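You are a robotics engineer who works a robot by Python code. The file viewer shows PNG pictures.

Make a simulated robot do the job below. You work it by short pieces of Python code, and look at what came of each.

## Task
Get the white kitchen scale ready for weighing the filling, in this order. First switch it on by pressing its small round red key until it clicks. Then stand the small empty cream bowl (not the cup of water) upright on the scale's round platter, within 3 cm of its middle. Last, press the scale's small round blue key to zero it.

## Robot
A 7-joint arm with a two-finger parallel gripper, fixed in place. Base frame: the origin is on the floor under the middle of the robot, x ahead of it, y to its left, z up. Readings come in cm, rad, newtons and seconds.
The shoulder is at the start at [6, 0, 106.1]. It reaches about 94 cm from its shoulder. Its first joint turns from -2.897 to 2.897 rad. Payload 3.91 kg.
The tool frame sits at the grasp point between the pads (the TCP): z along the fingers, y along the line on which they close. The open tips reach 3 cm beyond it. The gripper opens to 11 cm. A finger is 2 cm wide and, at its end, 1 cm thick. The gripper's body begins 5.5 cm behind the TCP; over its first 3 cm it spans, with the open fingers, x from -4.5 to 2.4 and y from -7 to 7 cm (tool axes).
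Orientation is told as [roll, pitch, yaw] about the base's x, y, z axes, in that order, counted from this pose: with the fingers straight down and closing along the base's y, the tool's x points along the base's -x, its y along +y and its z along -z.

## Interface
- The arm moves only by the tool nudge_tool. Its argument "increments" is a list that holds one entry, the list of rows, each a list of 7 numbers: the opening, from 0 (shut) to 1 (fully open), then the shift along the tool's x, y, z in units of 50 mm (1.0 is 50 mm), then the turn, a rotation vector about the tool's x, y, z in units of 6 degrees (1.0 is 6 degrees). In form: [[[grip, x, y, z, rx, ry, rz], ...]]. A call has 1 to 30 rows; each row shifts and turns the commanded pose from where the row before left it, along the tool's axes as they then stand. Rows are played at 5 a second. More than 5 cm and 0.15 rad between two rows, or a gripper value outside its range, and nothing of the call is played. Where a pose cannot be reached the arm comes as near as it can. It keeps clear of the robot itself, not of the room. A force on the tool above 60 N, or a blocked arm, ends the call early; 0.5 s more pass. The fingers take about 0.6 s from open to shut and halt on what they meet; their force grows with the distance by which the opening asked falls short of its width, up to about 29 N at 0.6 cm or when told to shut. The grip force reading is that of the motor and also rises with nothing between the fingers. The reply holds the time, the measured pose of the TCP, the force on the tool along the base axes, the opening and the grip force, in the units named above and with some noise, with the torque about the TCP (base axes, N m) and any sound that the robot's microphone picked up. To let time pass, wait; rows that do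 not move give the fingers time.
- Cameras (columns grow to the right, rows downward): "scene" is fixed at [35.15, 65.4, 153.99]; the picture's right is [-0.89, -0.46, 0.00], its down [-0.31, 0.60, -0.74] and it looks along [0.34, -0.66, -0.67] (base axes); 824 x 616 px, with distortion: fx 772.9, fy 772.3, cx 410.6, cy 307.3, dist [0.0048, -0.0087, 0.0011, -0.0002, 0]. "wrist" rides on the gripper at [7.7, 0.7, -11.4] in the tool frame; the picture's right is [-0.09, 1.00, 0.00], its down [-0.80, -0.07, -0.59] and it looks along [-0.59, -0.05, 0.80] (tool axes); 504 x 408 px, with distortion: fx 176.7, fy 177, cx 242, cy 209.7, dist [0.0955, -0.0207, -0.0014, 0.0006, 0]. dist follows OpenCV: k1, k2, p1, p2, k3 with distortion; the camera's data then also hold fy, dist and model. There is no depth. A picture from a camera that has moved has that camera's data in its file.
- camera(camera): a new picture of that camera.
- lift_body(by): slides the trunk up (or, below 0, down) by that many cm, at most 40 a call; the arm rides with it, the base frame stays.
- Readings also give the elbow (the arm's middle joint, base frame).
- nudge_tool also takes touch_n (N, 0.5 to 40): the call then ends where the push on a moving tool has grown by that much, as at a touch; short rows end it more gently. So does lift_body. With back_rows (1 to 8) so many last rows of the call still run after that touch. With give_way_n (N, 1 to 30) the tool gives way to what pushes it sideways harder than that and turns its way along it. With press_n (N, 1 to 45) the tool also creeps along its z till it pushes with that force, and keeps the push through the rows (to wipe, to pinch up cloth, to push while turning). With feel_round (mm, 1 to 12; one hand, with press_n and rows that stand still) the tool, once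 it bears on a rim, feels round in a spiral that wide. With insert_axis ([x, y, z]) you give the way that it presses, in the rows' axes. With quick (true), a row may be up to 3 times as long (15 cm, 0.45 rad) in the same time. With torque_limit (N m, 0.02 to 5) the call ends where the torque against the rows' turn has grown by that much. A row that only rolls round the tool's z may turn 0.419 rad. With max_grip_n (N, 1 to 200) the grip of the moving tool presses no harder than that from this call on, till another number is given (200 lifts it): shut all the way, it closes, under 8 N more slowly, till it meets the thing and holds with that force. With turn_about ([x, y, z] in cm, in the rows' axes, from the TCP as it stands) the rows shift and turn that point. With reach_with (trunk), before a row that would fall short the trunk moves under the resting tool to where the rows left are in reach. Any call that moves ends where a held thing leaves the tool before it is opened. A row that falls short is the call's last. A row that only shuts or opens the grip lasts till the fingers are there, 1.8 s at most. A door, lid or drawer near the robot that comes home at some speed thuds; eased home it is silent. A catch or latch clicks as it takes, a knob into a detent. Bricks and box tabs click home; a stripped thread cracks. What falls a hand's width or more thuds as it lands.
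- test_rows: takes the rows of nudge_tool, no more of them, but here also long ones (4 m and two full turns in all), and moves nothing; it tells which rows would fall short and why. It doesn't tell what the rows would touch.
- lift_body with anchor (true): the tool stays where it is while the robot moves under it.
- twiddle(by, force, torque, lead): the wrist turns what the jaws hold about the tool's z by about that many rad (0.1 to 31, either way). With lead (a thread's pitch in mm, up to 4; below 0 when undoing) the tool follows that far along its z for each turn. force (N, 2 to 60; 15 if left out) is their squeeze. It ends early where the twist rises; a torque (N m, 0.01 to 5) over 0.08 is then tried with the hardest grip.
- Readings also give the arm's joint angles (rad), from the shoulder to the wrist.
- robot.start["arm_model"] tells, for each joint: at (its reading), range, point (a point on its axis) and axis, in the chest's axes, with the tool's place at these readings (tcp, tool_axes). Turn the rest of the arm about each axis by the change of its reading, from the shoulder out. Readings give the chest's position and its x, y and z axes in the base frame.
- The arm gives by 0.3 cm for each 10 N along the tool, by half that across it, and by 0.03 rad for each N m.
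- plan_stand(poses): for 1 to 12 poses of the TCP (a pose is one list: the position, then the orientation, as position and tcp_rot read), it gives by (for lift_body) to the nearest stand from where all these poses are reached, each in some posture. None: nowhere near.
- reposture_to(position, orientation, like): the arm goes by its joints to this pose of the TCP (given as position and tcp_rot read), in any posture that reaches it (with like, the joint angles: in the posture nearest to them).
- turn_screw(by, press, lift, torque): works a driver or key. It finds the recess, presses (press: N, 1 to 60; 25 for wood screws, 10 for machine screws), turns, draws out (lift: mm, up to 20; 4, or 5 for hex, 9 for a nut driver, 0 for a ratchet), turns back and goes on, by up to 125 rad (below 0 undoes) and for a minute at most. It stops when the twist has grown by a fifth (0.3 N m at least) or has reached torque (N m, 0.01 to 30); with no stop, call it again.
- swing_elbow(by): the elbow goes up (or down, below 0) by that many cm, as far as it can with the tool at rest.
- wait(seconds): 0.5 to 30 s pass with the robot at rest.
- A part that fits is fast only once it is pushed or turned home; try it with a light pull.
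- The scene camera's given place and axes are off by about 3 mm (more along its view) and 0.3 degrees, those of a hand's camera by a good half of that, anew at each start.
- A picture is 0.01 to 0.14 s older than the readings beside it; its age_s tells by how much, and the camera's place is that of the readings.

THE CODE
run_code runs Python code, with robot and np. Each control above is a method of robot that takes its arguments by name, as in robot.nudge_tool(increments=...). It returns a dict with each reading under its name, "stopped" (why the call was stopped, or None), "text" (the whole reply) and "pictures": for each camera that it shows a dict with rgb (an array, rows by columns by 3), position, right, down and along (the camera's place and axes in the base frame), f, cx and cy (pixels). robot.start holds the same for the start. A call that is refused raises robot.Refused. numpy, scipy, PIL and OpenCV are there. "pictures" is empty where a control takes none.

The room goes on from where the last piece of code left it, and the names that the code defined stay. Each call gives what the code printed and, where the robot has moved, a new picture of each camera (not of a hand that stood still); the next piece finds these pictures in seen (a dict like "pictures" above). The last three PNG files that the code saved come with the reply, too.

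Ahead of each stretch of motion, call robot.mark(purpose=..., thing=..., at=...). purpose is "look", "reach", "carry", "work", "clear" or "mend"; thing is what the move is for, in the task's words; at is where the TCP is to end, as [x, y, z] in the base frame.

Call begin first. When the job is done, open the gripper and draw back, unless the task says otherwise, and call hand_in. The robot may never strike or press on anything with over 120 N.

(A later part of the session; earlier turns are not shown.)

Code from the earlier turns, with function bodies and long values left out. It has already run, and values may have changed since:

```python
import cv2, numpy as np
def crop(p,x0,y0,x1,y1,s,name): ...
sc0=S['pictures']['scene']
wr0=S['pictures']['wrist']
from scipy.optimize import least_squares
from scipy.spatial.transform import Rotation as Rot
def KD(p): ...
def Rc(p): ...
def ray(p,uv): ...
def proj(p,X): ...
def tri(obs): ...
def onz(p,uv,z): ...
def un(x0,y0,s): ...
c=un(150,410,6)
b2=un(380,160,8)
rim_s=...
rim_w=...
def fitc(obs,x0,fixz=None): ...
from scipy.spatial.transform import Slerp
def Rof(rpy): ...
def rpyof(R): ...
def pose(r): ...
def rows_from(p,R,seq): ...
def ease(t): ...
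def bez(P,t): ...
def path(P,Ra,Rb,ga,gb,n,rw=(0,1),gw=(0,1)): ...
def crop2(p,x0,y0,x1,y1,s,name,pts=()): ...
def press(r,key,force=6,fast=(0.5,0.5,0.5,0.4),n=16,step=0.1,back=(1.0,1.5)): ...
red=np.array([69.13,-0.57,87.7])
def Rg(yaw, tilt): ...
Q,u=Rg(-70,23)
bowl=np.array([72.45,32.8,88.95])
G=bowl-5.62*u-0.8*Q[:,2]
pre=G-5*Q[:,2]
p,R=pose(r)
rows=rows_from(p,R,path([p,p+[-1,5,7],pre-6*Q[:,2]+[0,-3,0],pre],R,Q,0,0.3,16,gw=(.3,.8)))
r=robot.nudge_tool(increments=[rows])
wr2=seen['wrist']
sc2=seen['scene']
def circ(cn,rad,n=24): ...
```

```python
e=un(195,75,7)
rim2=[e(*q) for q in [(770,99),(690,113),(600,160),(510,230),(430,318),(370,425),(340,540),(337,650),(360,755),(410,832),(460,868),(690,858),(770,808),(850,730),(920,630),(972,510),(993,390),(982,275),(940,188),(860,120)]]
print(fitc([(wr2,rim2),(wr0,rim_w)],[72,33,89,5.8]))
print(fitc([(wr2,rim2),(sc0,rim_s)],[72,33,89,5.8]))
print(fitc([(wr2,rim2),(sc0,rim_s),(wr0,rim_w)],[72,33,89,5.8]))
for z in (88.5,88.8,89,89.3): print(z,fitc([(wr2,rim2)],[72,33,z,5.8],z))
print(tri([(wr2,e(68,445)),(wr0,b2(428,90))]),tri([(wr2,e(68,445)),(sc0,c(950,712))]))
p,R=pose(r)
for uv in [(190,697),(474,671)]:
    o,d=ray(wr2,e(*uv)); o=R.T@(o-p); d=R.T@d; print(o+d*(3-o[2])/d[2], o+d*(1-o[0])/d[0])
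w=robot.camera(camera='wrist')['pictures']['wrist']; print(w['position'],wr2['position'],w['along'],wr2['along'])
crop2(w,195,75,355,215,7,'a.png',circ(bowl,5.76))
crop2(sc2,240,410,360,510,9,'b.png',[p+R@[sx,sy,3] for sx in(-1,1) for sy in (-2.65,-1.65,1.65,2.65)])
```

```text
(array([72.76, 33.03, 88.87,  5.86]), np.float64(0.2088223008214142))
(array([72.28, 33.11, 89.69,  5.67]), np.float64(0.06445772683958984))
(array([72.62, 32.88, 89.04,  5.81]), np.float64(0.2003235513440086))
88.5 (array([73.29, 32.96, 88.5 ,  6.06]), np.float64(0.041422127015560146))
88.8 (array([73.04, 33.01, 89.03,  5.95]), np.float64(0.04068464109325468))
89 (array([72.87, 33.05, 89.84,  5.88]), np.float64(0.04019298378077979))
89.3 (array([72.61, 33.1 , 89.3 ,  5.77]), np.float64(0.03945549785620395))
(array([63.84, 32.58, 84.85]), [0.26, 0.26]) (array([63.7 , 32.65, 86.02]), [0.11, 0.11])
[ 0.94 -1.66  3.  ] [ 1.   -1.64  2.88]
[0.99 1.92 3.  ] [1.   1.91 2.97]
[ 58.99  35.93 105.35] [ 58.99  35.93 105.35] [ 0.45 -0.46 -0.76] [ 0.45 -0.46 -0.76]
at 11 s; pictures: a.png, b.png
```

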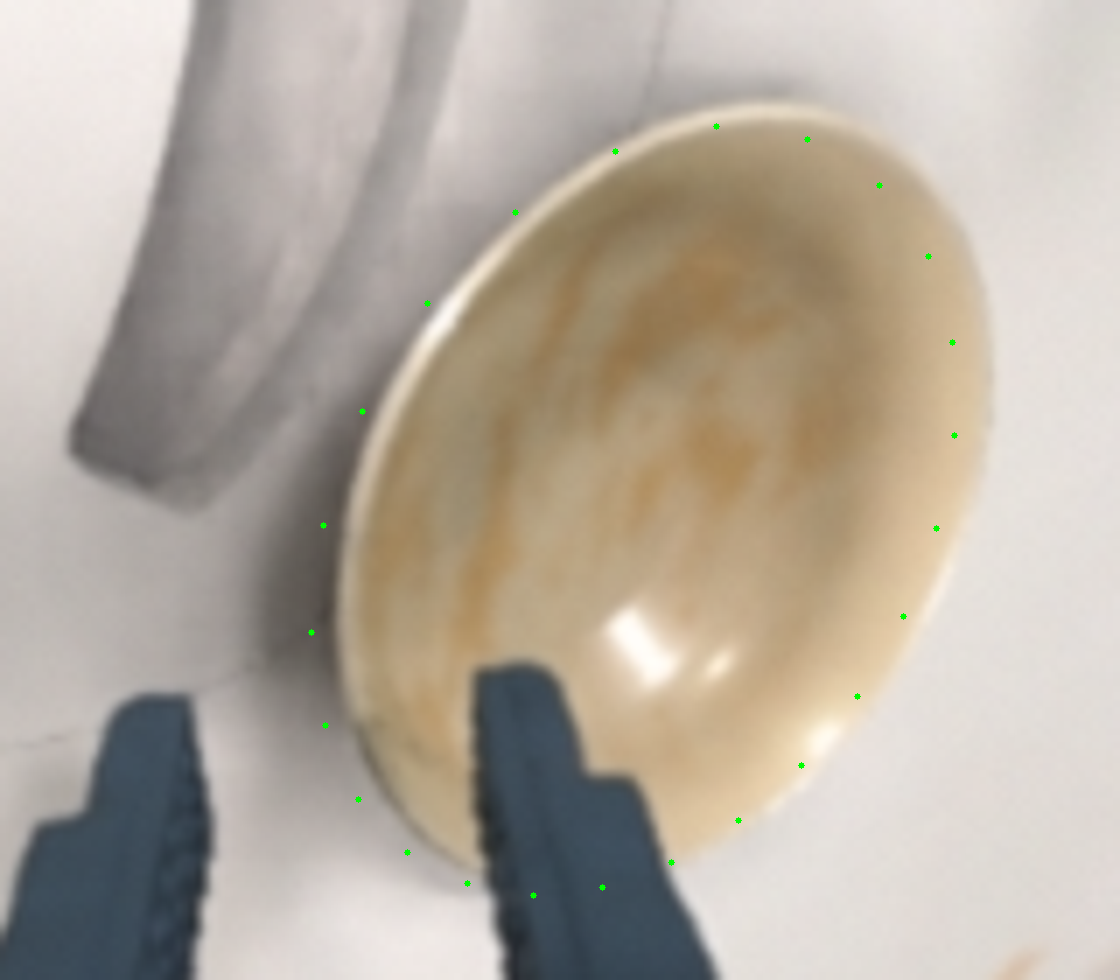

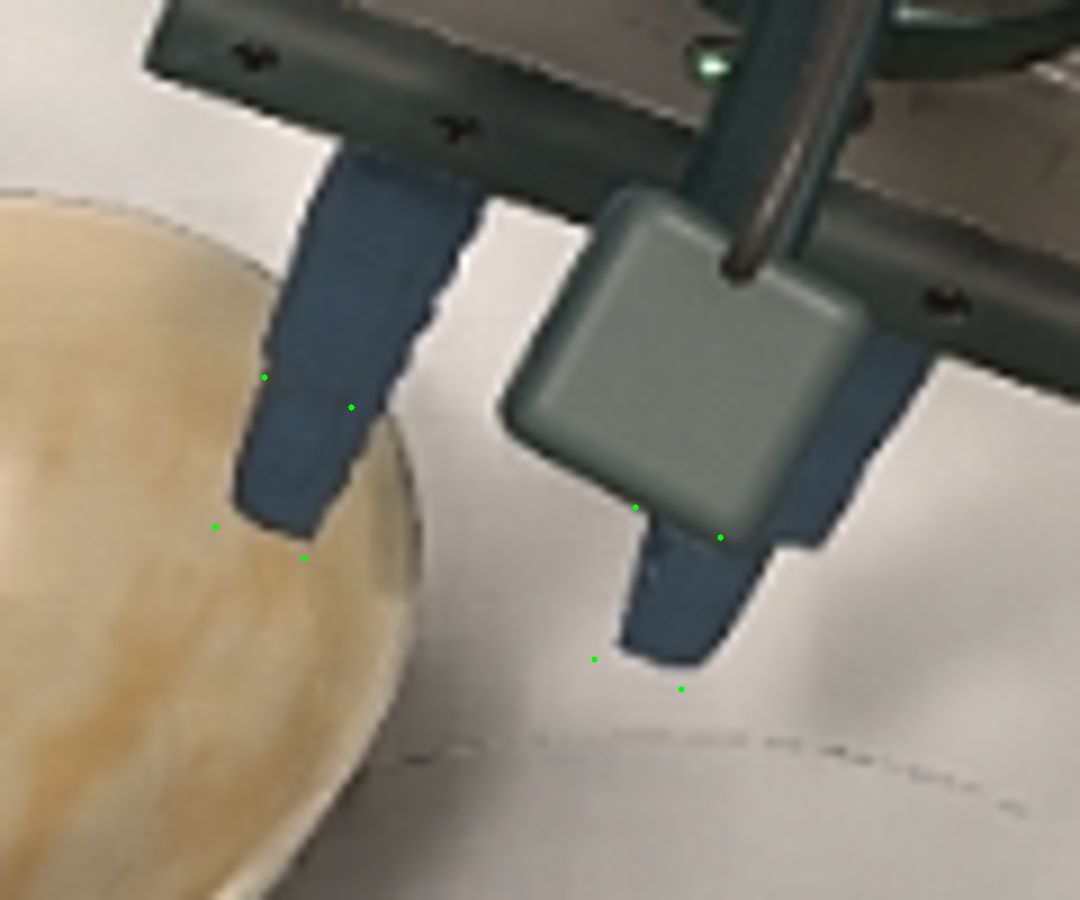

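```python
bowl=np.array([72.75,33.05,89.0])
G=bowl-5.65*u-0.9*Q[:,2]
p,R=pose(r)
seq=path([p,G-2.5*Q[:,2],G],R,Q,0.3,0.3,7)
robot.mark(purpose='reach',thing='small empty cream bowl',at=G.tolist())
r=robot.nudge_tool(increments=[rows_from(p,R,seq)],touch_n=4); print(r['text'],G)
if not r['stopped'] and 'touch' not in r['text']:
    r=robot.nudge_tool(increments=[[[0.12,0,0,0,0,0,0],[0,0,0,0,0,0,0],[0,0,0,0,0,0,0]]]); print(r['text'])
```

```text
time_s: 13.7
position: [67.05, 30.96, 89.85]
tcp_rot: [0.403, 0.002, -1.218]
force: [-0.9, 0.0, 0.4]
torque: [-0.01, 0.02, 0.01]
opening: 3.31
finger_force: 0.1
joint angles: [-0.658, 0.874, -0.286, 1.41, 0.332, 0.496, 1.473]
elbow: [31.58, 18.4, 127.83]
joints allow a turn about the tool's z of: [1.92, -5.411]
trunk travel left (down, up): [-50.6, 10.4]
chest position: [0.09, 0.02, 106.13]
chest axes: [[1.0, 0.0, -0.0001], [0.0, 1.0, -0.0003], [0.0001, 0.0003, 1.0]] [67.11 31.   89.83]
time_s: 14.9
position: [67.32, 30.91, 90.16]
tcp_rot: [0.42, 0.005, -1.218]
force: [1.1, 0.6, 3.8]
mean force: [0.69, 0.2, 2.28]
torque: [0.14, -0.4, 0.01]
opening: 0.38
finger_force: 28.9
joint angles: [-0.66, 0.866, -0.284, 1.419, 0.333, 0.48, 1.471]
elbow: [31.47, 18.45, 127.52]
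joints allow a turn about the tool's z of: [1.92, -5.411]
trunk travel left (down, up): [-50.6, 10.4]
chest position: [0.07, -0.0, 106.13]
chest axes: [[1.0, 0.0, 0.0001], [0.0, 1.0, -0.0001], [-0.0001, 0.0001, 1.0]]
at 15 s; pictures: scene, wrist
```

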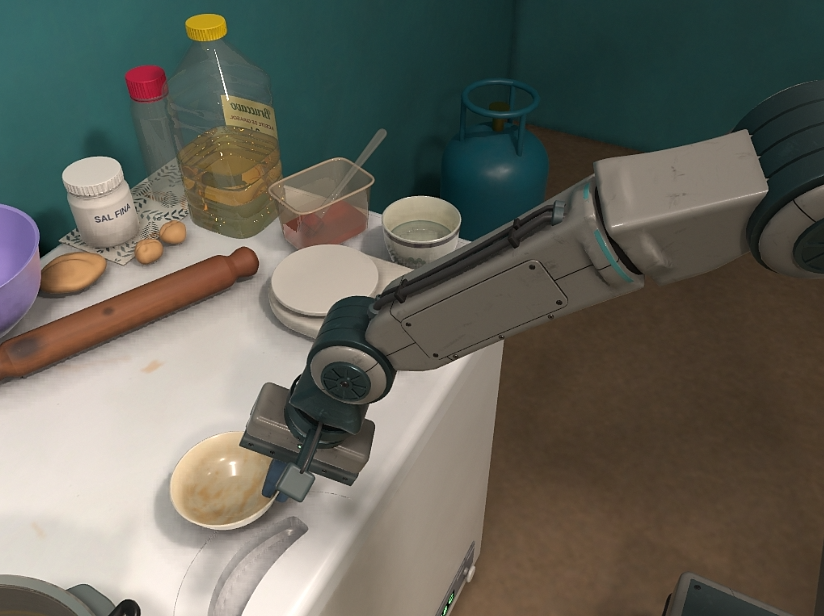

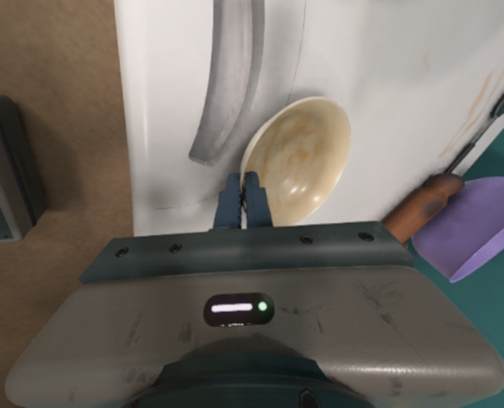

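```python
wr3=seen['wrist']; r3=r
platc=np.array([80.85,1.7,88.8])
T=np.array([*(platc[:2]+(G-bowl)[:2]),G[2]+3.8+3.0])
seq=path([G,G+[0,0,11],T+[-2,9,4],T],Q,Q,0,0,18)
robot.mark(purpose='carry',thing='small empty cream bowl',at=T.tolist())
r=robot.nudge_tool(increments=[rows_from(G,Q,seq)]); print(r['text'],T)
```

```text
time_s: 18.9
position: [75.22, -0.74, 96.83]
tcp_rot: [0.401, 0.004, -1.219]
force: [0.2, 0.6, -0.6]
torque: [-0.03, 0.05, -0.01]
opening: 0.37
finger_force: 29.0
joint angles: [-0.033, 0.796, -0.154, 1.312, 0.417, 0.707, 0.892]
elbow: [35.62, 0.47, 130.12]
joints allow a turn about the tool's z of: [2.443, -4.712]
trunk travel left (down, up): [-50.6, 10.4]
chest position: [0.09, -0.0, 106.13]
chest axes: [[1.0, 0.0, -0.0001], [0.0, 1.0, -0.0001], [0.0001, 0.0001, 1.0]] [75.21 -0.35 96.63]
at 19 s; pictures: scene, wrist
```

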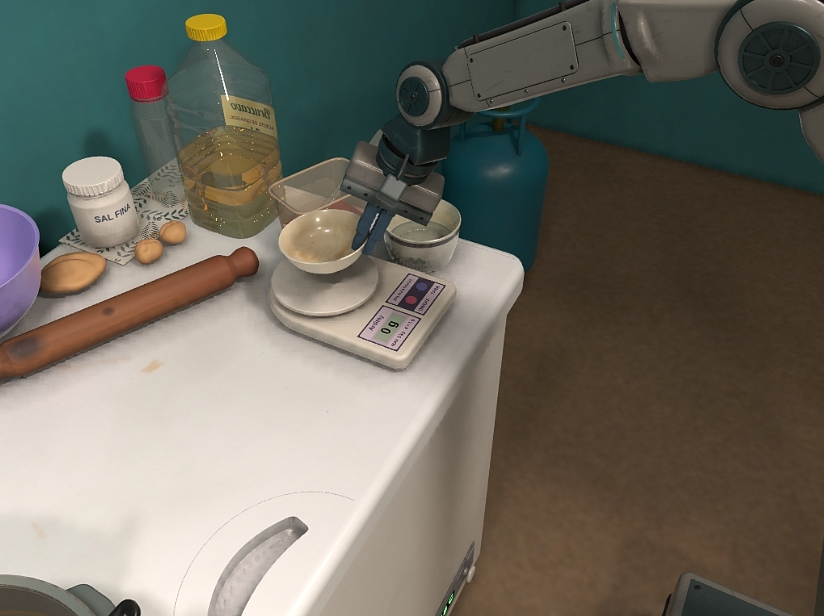

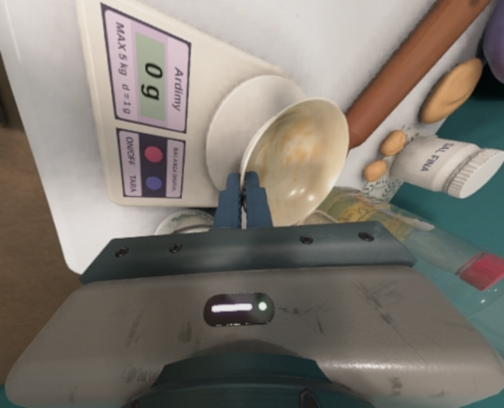

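```python
wr4=seen['wrist'];sc4=seen['scene']
crop2(wr4,195,65,365,235,6,'a.png',circ(platc,7.0))
crop2(wr3,195,65,365,235,6,'b.png')
crop2(sc4,260,195,400,325,8,'c.png')
```

```text
at 19 s; pictures: a.png, b.png, c.png
```

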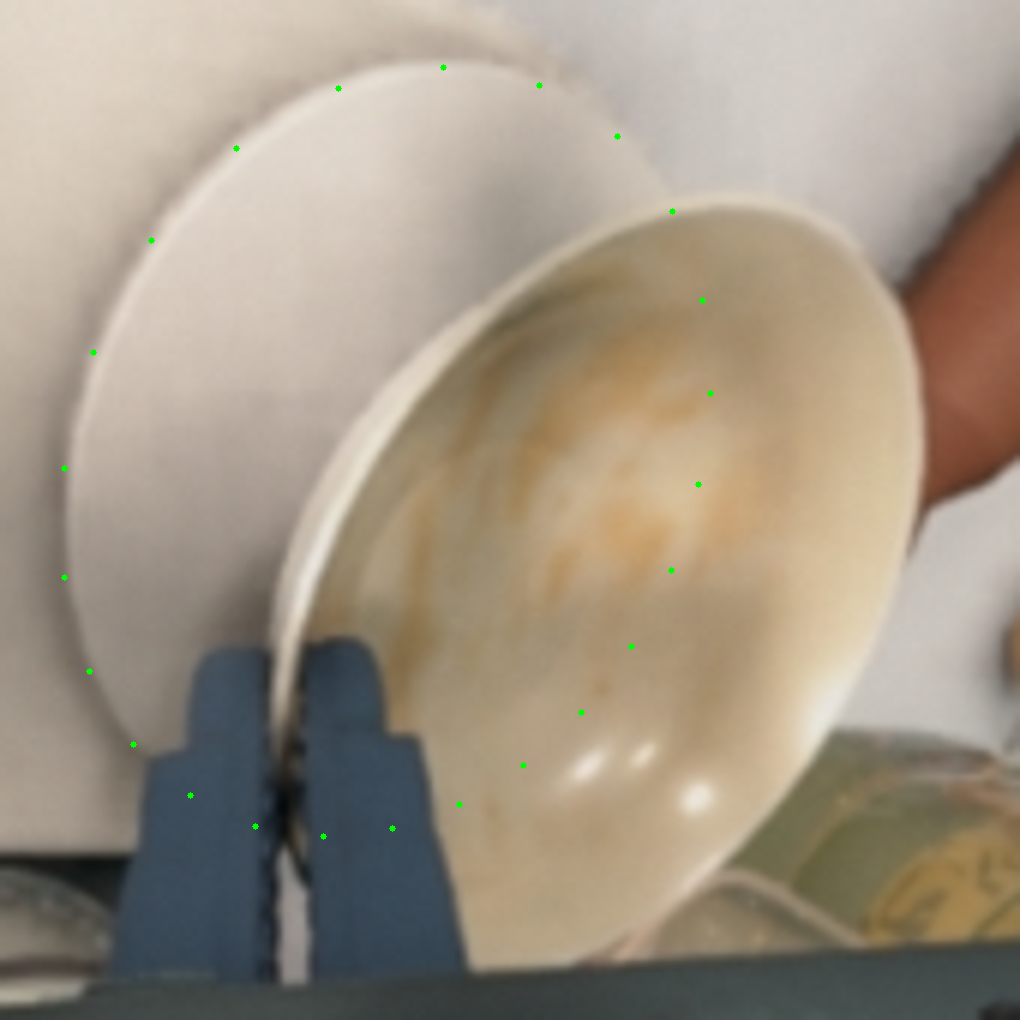

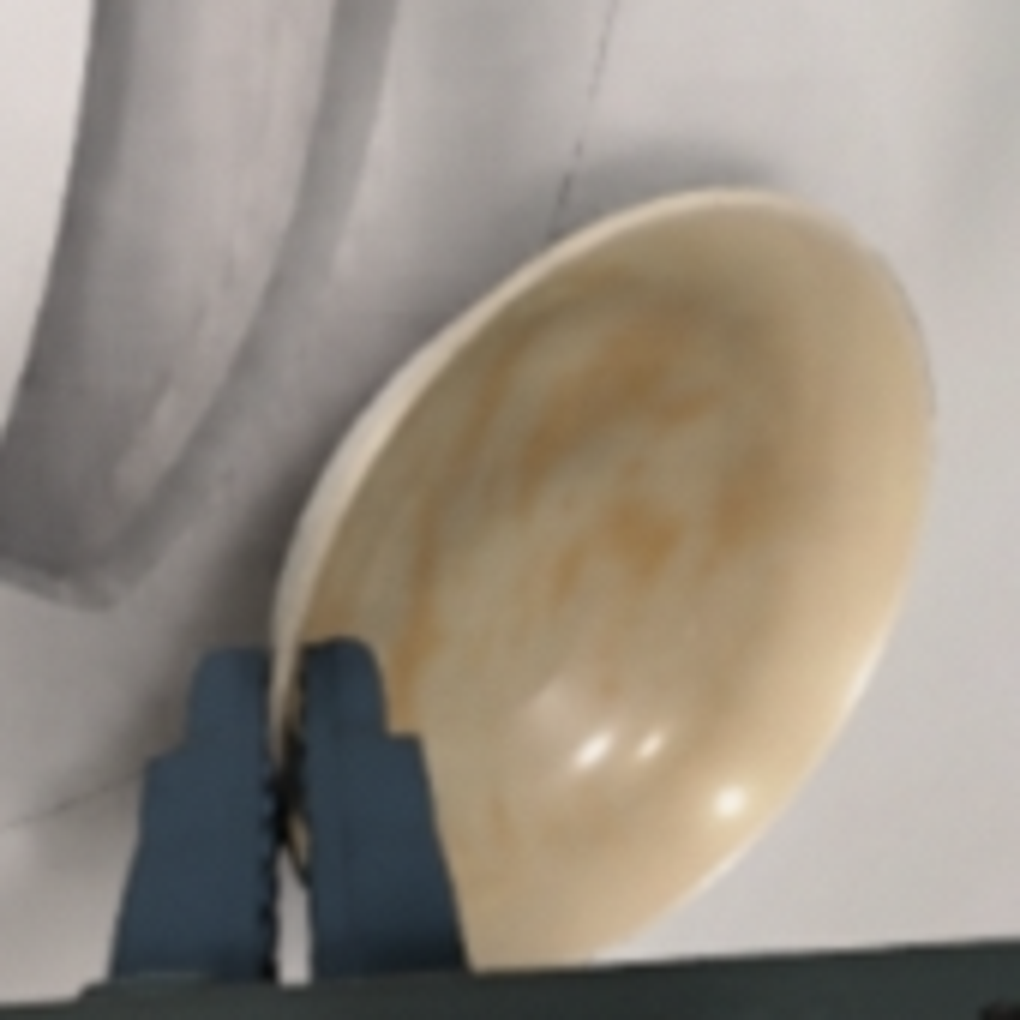

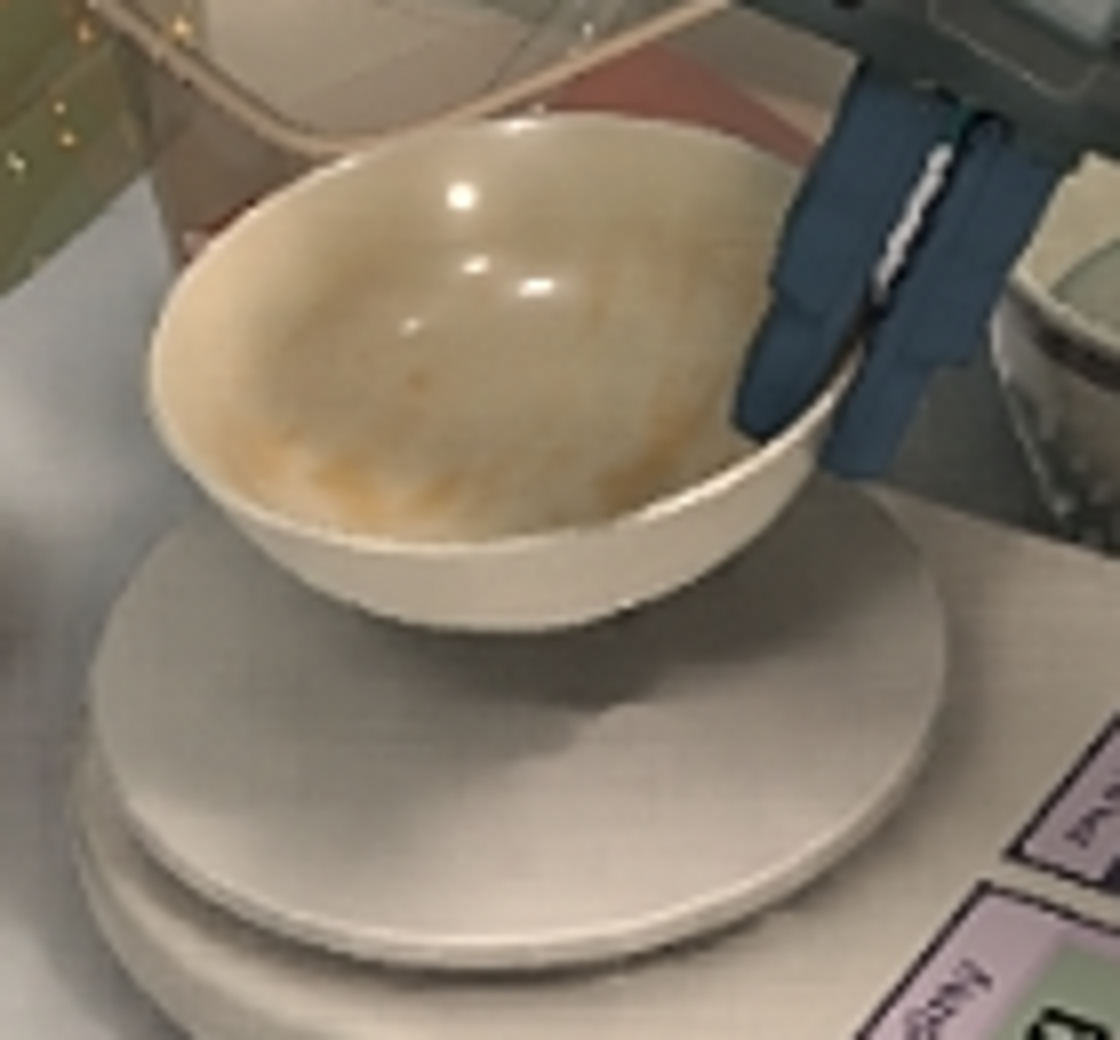

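```python
e=un(195,65,6); g=un(260,195,8)
rw=[e(*q) for q in [(730,192),(630,215),(540,265),(830,218),(900,305),(926,440),(908,560),(865,672),(800,775),(720,865),(640,925)]]
rs=[np.array(g(*q))+[-2,2] for q in [(580,112),(450,125),(320,168),(215,240),(150,370),(185,460),(290,530),(450,552),(620,530),(740,478),(825,405),(700,128),(780,155)]]
def fit3(obs,x0):
    def f(q):
        n=np.array([q[3],q[4],1]);n/=np.linalg.norm(n);o_=[]
        for pic,pts in obs:
            for uv in pts:
                o,d=ray(pic,uv);X=o+d*((q[:3]-o)@n)/(d@n);o_.append(np.linalg.norm(X-q[:3])-5.78)
        return o_
    s=least_squares(f,x0);return s.x,np.std(s.fun)
np.set_printoptions(precision=3)
for o in ([(wr4,rw)],[(sc4,rs)],[(wr4,rw),(sc4,rs)]): print(fit3(o,[81,1.5,95.5,0,0]))
```

```text
(array([80.951,  1.548, 95.481,  0.059,  0.028]), np.float64(0.015372809006328148))
(array([81.469,  0.499, 94.471,  0.061,  0.033]), np.float64(0.02765600880896385))
(array([80.76 ,  1.535, 95.476,  0.046,  0.013]), np.float64(0.1098992994957018))
at 19 s; pictures: none, as the robot has not moved
```

```python
p,R=pose(r)
n=np.array([0.055,0.024,1]);n/=np.linalg.norm(n)
C=Rot.from_rotvec(np.cross(n,[0,0,1])).as_matrix()
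bc=np.array([80.9,1.55,95.45]); R2=C@R
P1=np.array([80.85,1.7,95.45-1.8])+C@(p-bc)
sl=Slerp([0,1],Rot.from_matrix([R,R2]))
seq=[(p+(P1-p)*t,sl(t).as_matrix(),0) for t in (0.2,0.42,0.64,0.85,1)]
seq+=[(P1-[0,0,0.12*i],R2,0) for i in range(1,16)]
robot.mark(purpose='carry',thing='small empty cream bowl',at=(P1-[0,0,0.85]).tolist())
r=robot.nudge_tool(increments=[rows_from(p,R,seq)],touch_n=2.5); print(r['text'],P1)
```

```text
time_s: 22.2
position: [75.08, -0.42, 93.63]
tcp_rot: [0.463, 0.002, -1.218]
force: [0.0, -1.2, -1.2]
torque: [-0.02, 0.0, 0.0]
opening: 0.37
finger_force: 28.8
joint angles: [0.005, 0.81, -0.089, 1.391, 0.469, 0.56, 0.815]
elbow: [36.23, -0.59, 129.63]
joints allow a turn about the tool's z of: [2.618, -4.887]
trunk travel left (down, up): [-50.6, 10.4]
chest position: [0.1, -0.0, 106.12]
chest axes: [[1.0, 0.0, -0.0002], [0.0, 1.0, -0.0001], [0.0002, 0.0001, 1.0]]
stopped in row 14: the force on the tool changed by as much as was asked; the commanded pose now lies on the row's line, as far along as the tool got [75.104 -0.619 94.661]
at 22 s; pictures: scene, wrist
```

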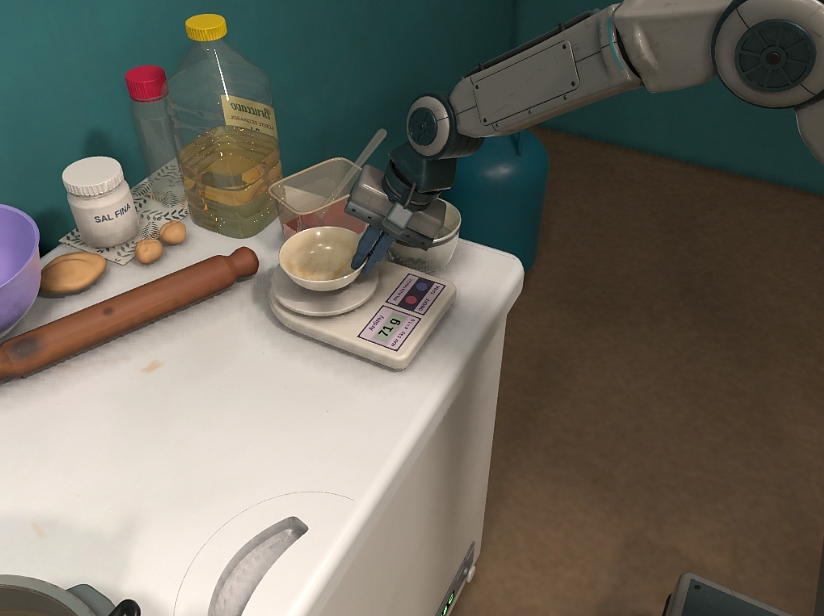

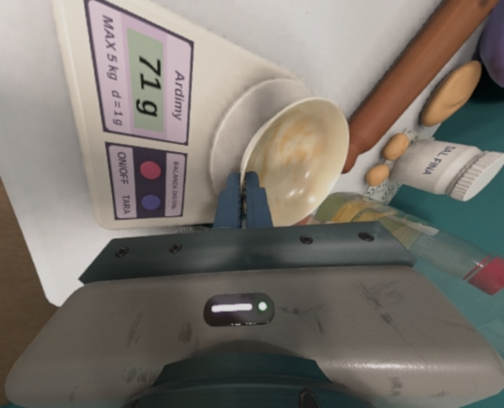

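```python
p,R=pose(r)
B=p-4.2*R[:,2]
seq=[(p,R,0.12),(p,R,0.24)]+path([p,B],R,R,0.24,0.24,5)
robot.mark(purpose='clear',thing='small empty cream bowl',at=B.tolist())
r=robot.nudge_tool(increments=[rows_from(p,R,seq)]); print(r['text'])
if not r['stopped']:
    p,R=pose(r)
    blue=np.array([69.17,-3.65,87.7]); tgt=blue+[0,0,5.6]
    Ru=Rof([0,0,np.radians(-70)])
    seq=path([p,p+[-2.5,-1.4,1],tgt+[0,0,4],tgt],R,Ru,0.24,0,9,gw=(.1,.7))
    robot.mark(purpose='reach',thing='blue key of the scale',at=tgt.tolist())
    r=robot.nudge_tool(increments=[rows_from(p,R,seq)]); print(r['text'])
```

```text
time_s: 24.2
position: [73.23, -1.11, 97.38]
tcp_rot: [0.463, 0.002, -1.221]
force: [0.3, 0.1, -0.4]
torque: [0.01, -0.05, -0.04]
opening: 2.69
finger_force: 0.0
joint angles: [0.007, 0.717, -0.101, 1.449, 0.459, 0.597, 0.817]
elbow: [33.89, -0.83, 132.26]
joints allow a turn about the tool's z of: [2.618, -4.887]
trunk travel left (down, up): [-50.6, 10.4]
chest position: [0.08, -0.0, 106.13]
chest axes: [[1.0, 0.0, 0.0], [0.0, 1.0, -0.0001], [0.0, 0.0001, 1.0]]
time_s: 26.4
position: [69.35, -3.54, 93.38]
tcp_rot: [-0.003, -0.001, -1.224]
force: [0.1, -0.6, -0.1]
torque: [0.02, 0.03, 0.0]
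opening: 0.03
finger_force: 22.5
joint angles: [-0.099, 0.873, -0.279, 1.236, 0.239, 1.065, 1.023]
elbow: [37.23, 2.14, 127.78]
joints allow a turn about the tool's z of: [2.269, -4.538]
trunk travel left (down, up): [-50.6, 10.4]
chest position: [0.1, 0.02, 106.13]
chest axes: [[1.0, 0.0, -0.0002], [0.0, 1.0, -0.0003], [0.0002, 0.0003, 1.0]]
at 26 s; pictures: scene, wrist
```

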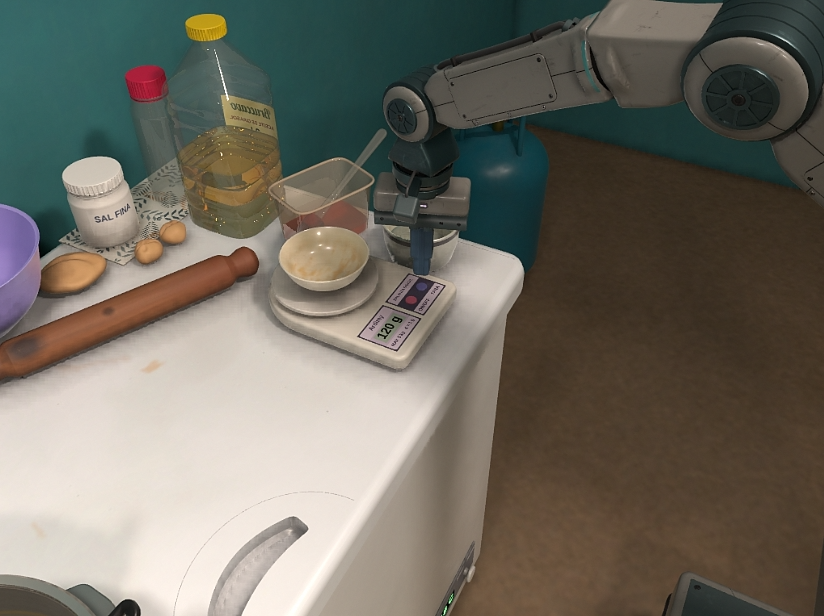

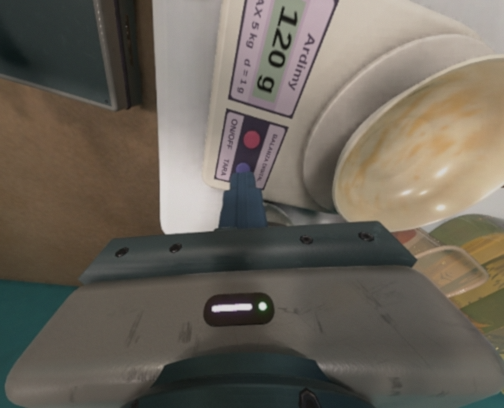

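```python
wr5=seen['wrist'];sc5=seen['scene']
crop2(wr5,200,20,504,240,4,'a.png',[red,blue]+circ(platc,7.0)+circ([80.85,1.7,92.7],5.78))
crop2(sc5,260,195,400,325,8,'c.png',circ(platc,7.0)+circ([80.85,1.7,92.7],5.78))
```

```text
at 26 s; pictures: a.png, c.png
```

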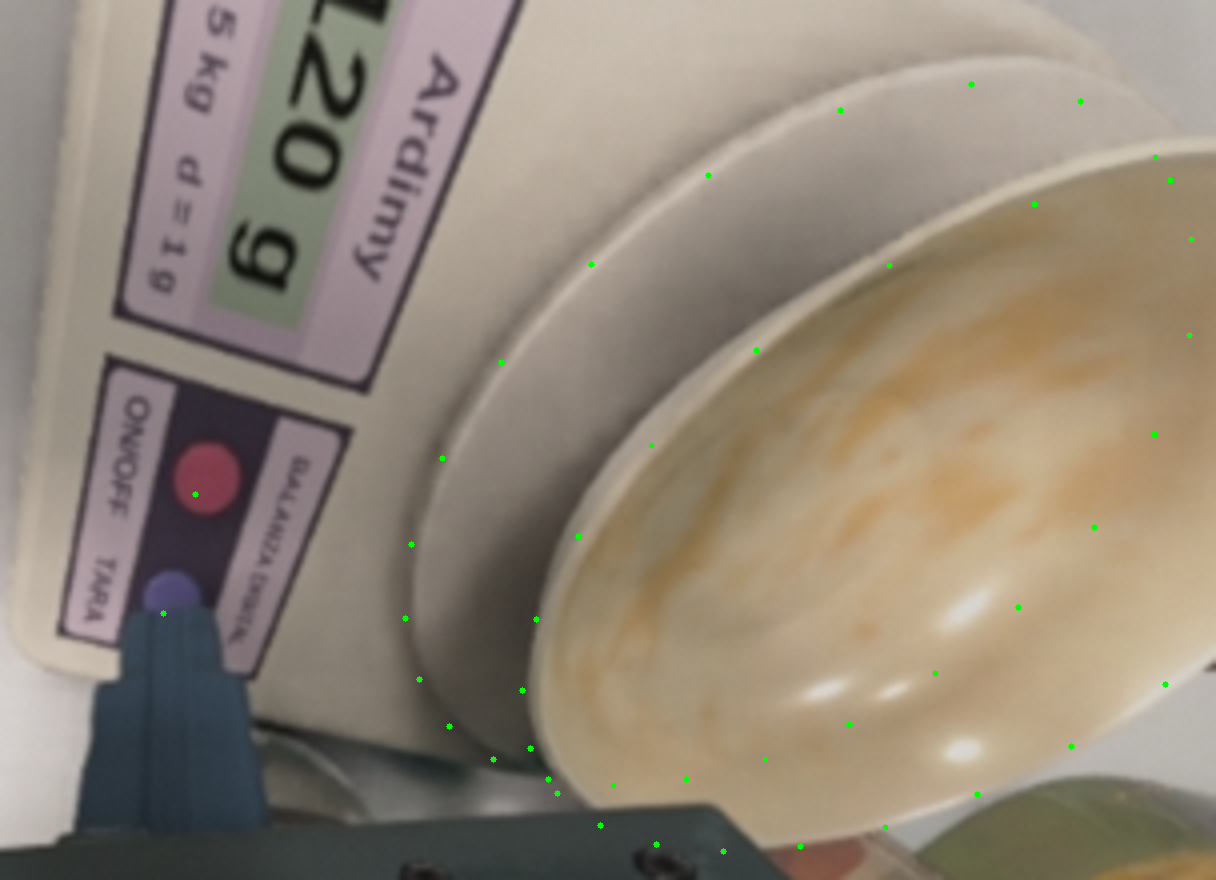

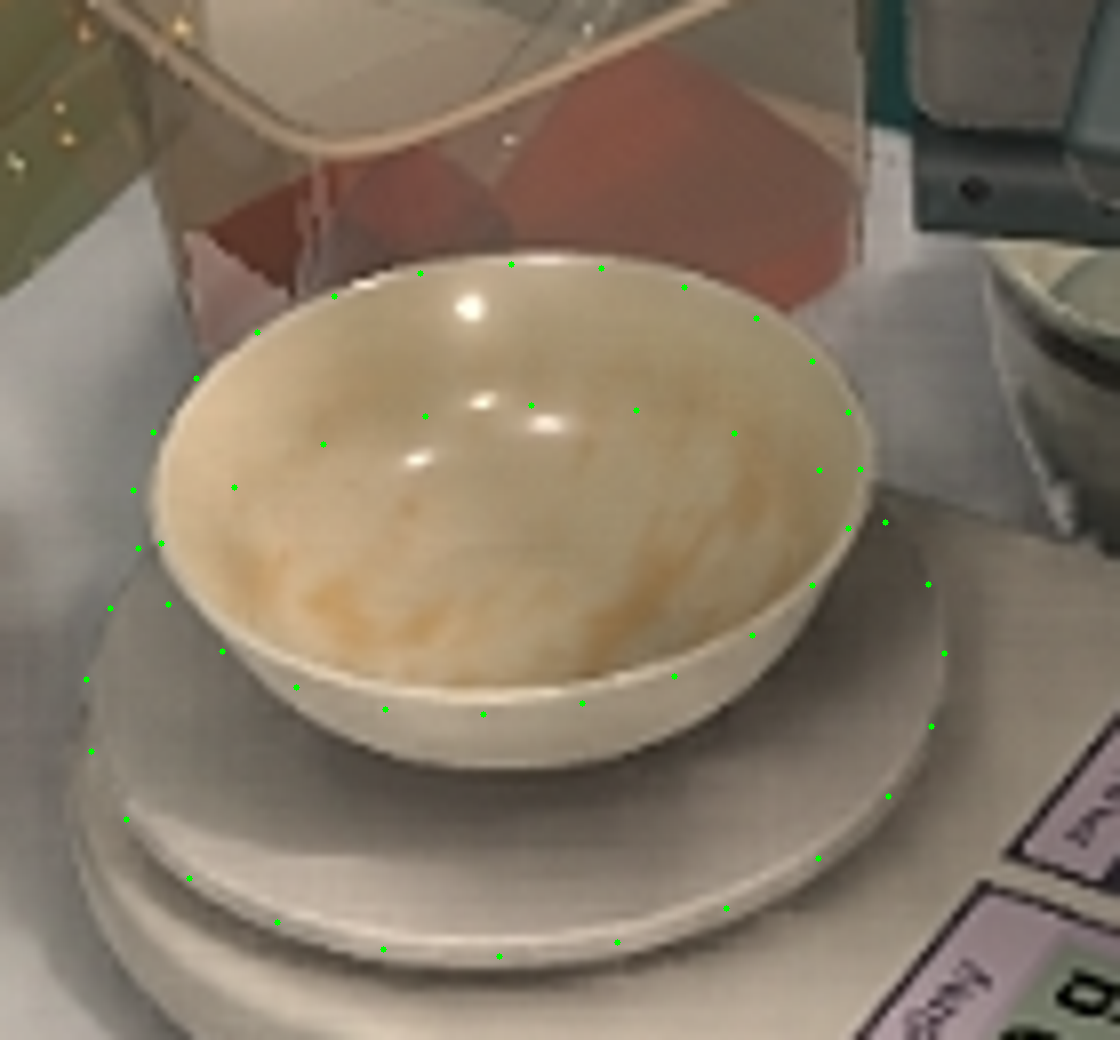

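```python
blue=np.array([69.25,-3.5,87.7])
robot.mark(purpose='work',thing='blue key of the scale',at=(blue+[0,0,2.8]).tolist())
r=press(r,blue,fast=(0.5,0.5,0.5,0.5)); print(r['text'])
```

```text
time_s: 31.0
position: [69.13, -3.43, 93.04]
tcp_rot: [-0.003, -0.001, -1.224]
force: [0.1, 1.0, 0.4]
torque: [0.04, 0.01, 0.0]
opening: 0.03
finger_force: 22.3
joint angles: [-0.101, 0.873, -0.278, 1.25, 0.241, 1.051, 1.023]
elbow: [37.6, 2.12, 127.7]
joints allow a turn about the tool's z of: [2.269, -4.712]
a touch in row 17; it went on from row 21
trunk travel left (down, up): [-50.6, 10.4]
chest position: [0.09, -0.0, 106.13]
chest axes: [[1.0, -0.0002, -0.0001], [0.0002, 1.0, -0.0001], [0.0001, 0.0001, 1.0]]
heard: click
at 31 s; pictures: scene, wrist
```

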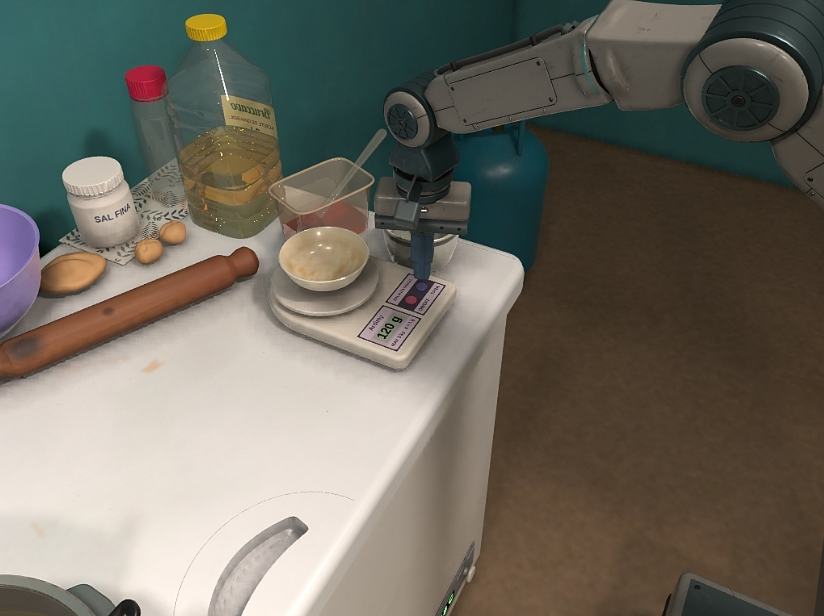

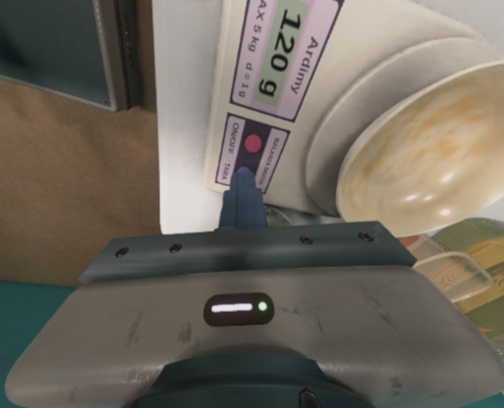

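```python
r=robot.wait(seconds=1.5); print(r['text'])
w=robot.camera(camera='wrist')['pictures']['wrist']; crop2(w,180,0,400,220,3,'a.png')
```

```text
time_s: 32.5
position: [69.12, -3.45, 93.04]
tcp_rot: [-0.003, -0.001, -1.224]
force: [-0.3, 0.1, 0.4]
mean force: [-0.15, 0.09, 0.11]
torque: [0.02, 0.01, -0.02]
opening: 0.03
finger_force: 22.1
joint angles: [-0.101, 0.873, -0.278, 1.25, 0.241, 1.051, 1.023]
elbow: [37.51, 2.16, 127.72]
trunk travel left (down, up): [-50.6, 10.4]
chest position: [0.09, -0.0, 106.13]
chest axes: [[1.0, 0.0001, -0.0001], [-0.0001, 1.0, -0.0001], [0.0001, 0.0001, 1.0]]
at 33 s; pictures: scene, wrist, a.png
```

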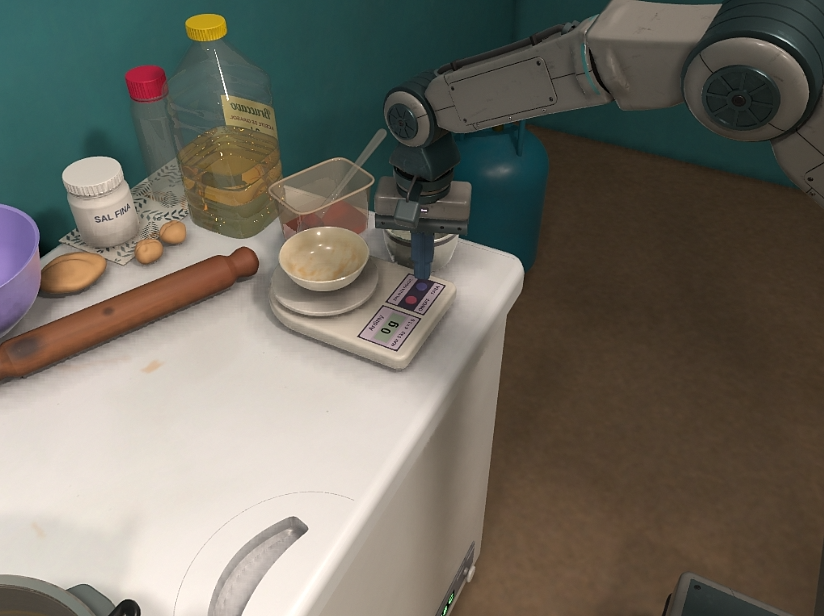

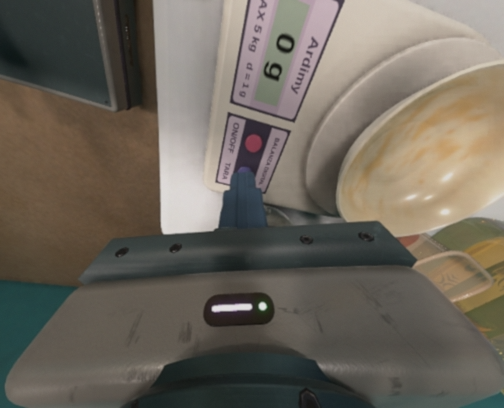

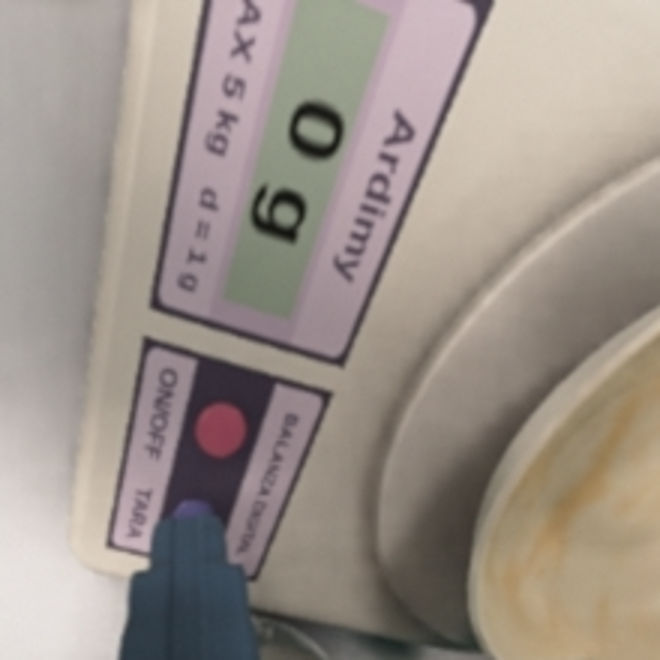

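```python
p,R=pose(r); E=np.array([58,-4.5,107.])
seq=path([p,p+[-1,0,9],E],R,R,0,1,10,gw=(.4,.9))
robot.mark(purpose='clear',thing='white kitchen scale',at=E.tolist())
r=robot.nudge_tool(increments=[rows_from(p,R,seq)]); print(r['text'])
s=robot.camera(camera='scene')['pictures']['scene']; crop2(s,250,180,490,380,5,'a.png')
```

```text
time_s: 34.9
position: [57.93, -4.78, 107.0]
tcp_rot: [-0.002, 0.001, -1.224]
force: [-0.1, 0.0, -0.8]
torque: [0.02, -0.01, 0.02]
opening: 10.99
finger_force: 0.0
joint angles: [-0.154, 0.44, -0.332, 1.595, 0.155, 1.133, 1.009]
elbow: [25.33, 1.81, 138.96]
joints allow a turn about the tool's z of: [2.618, -4.887]
trunk travel left (down, up): [-50.6, 10.4]
chest position: [0.08, -0.0, 106.13]
chest axes: [[1.0, 0.0, 0.0001], [0.0, 1.0, -0.0001], [-0.0001, 0.0001, 1.0]]
at 35 s; pictures: scene, wrist, a.png
```

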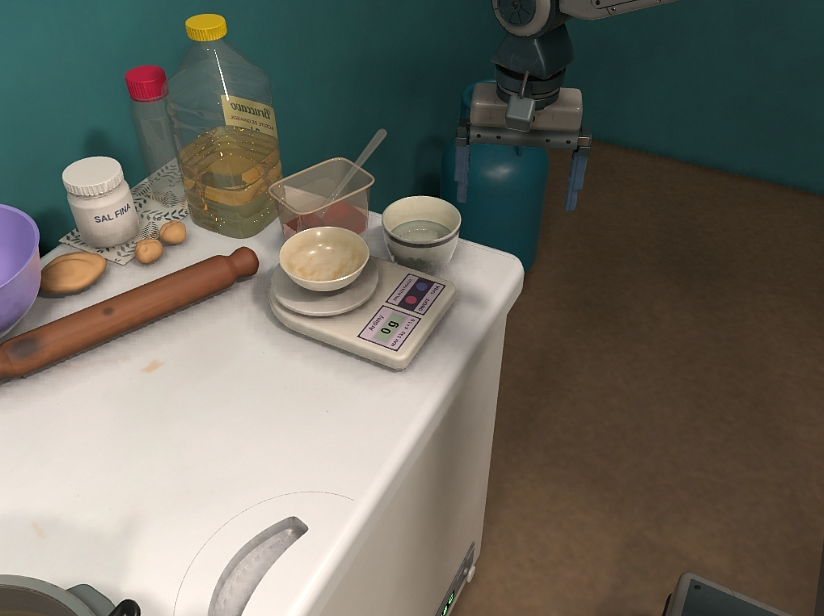

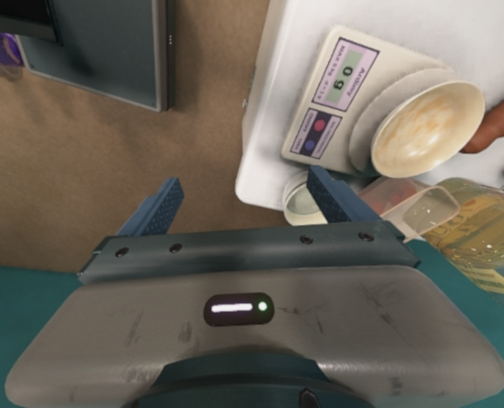

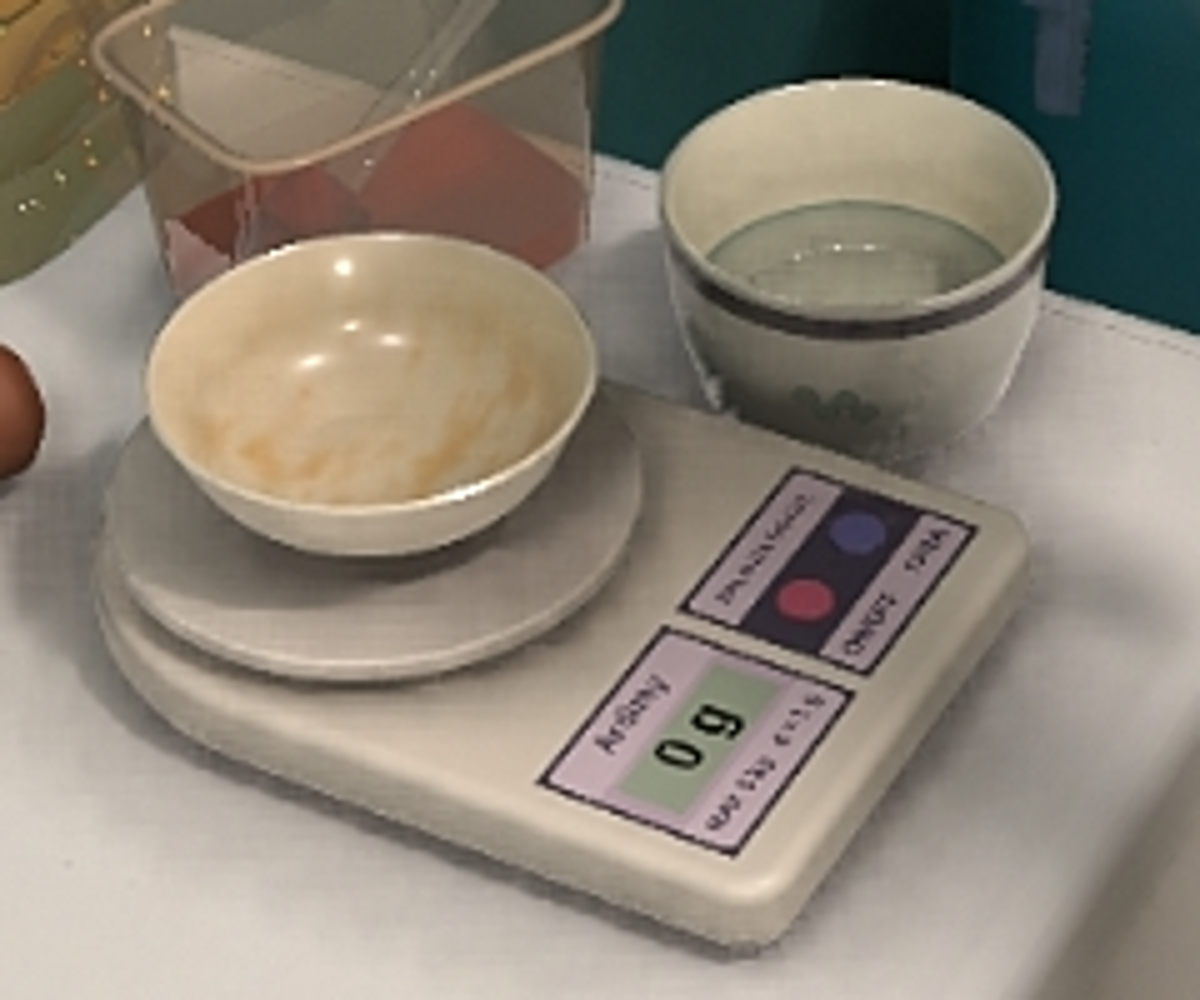

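Request:
hand_in()

```text
Handed in.
```

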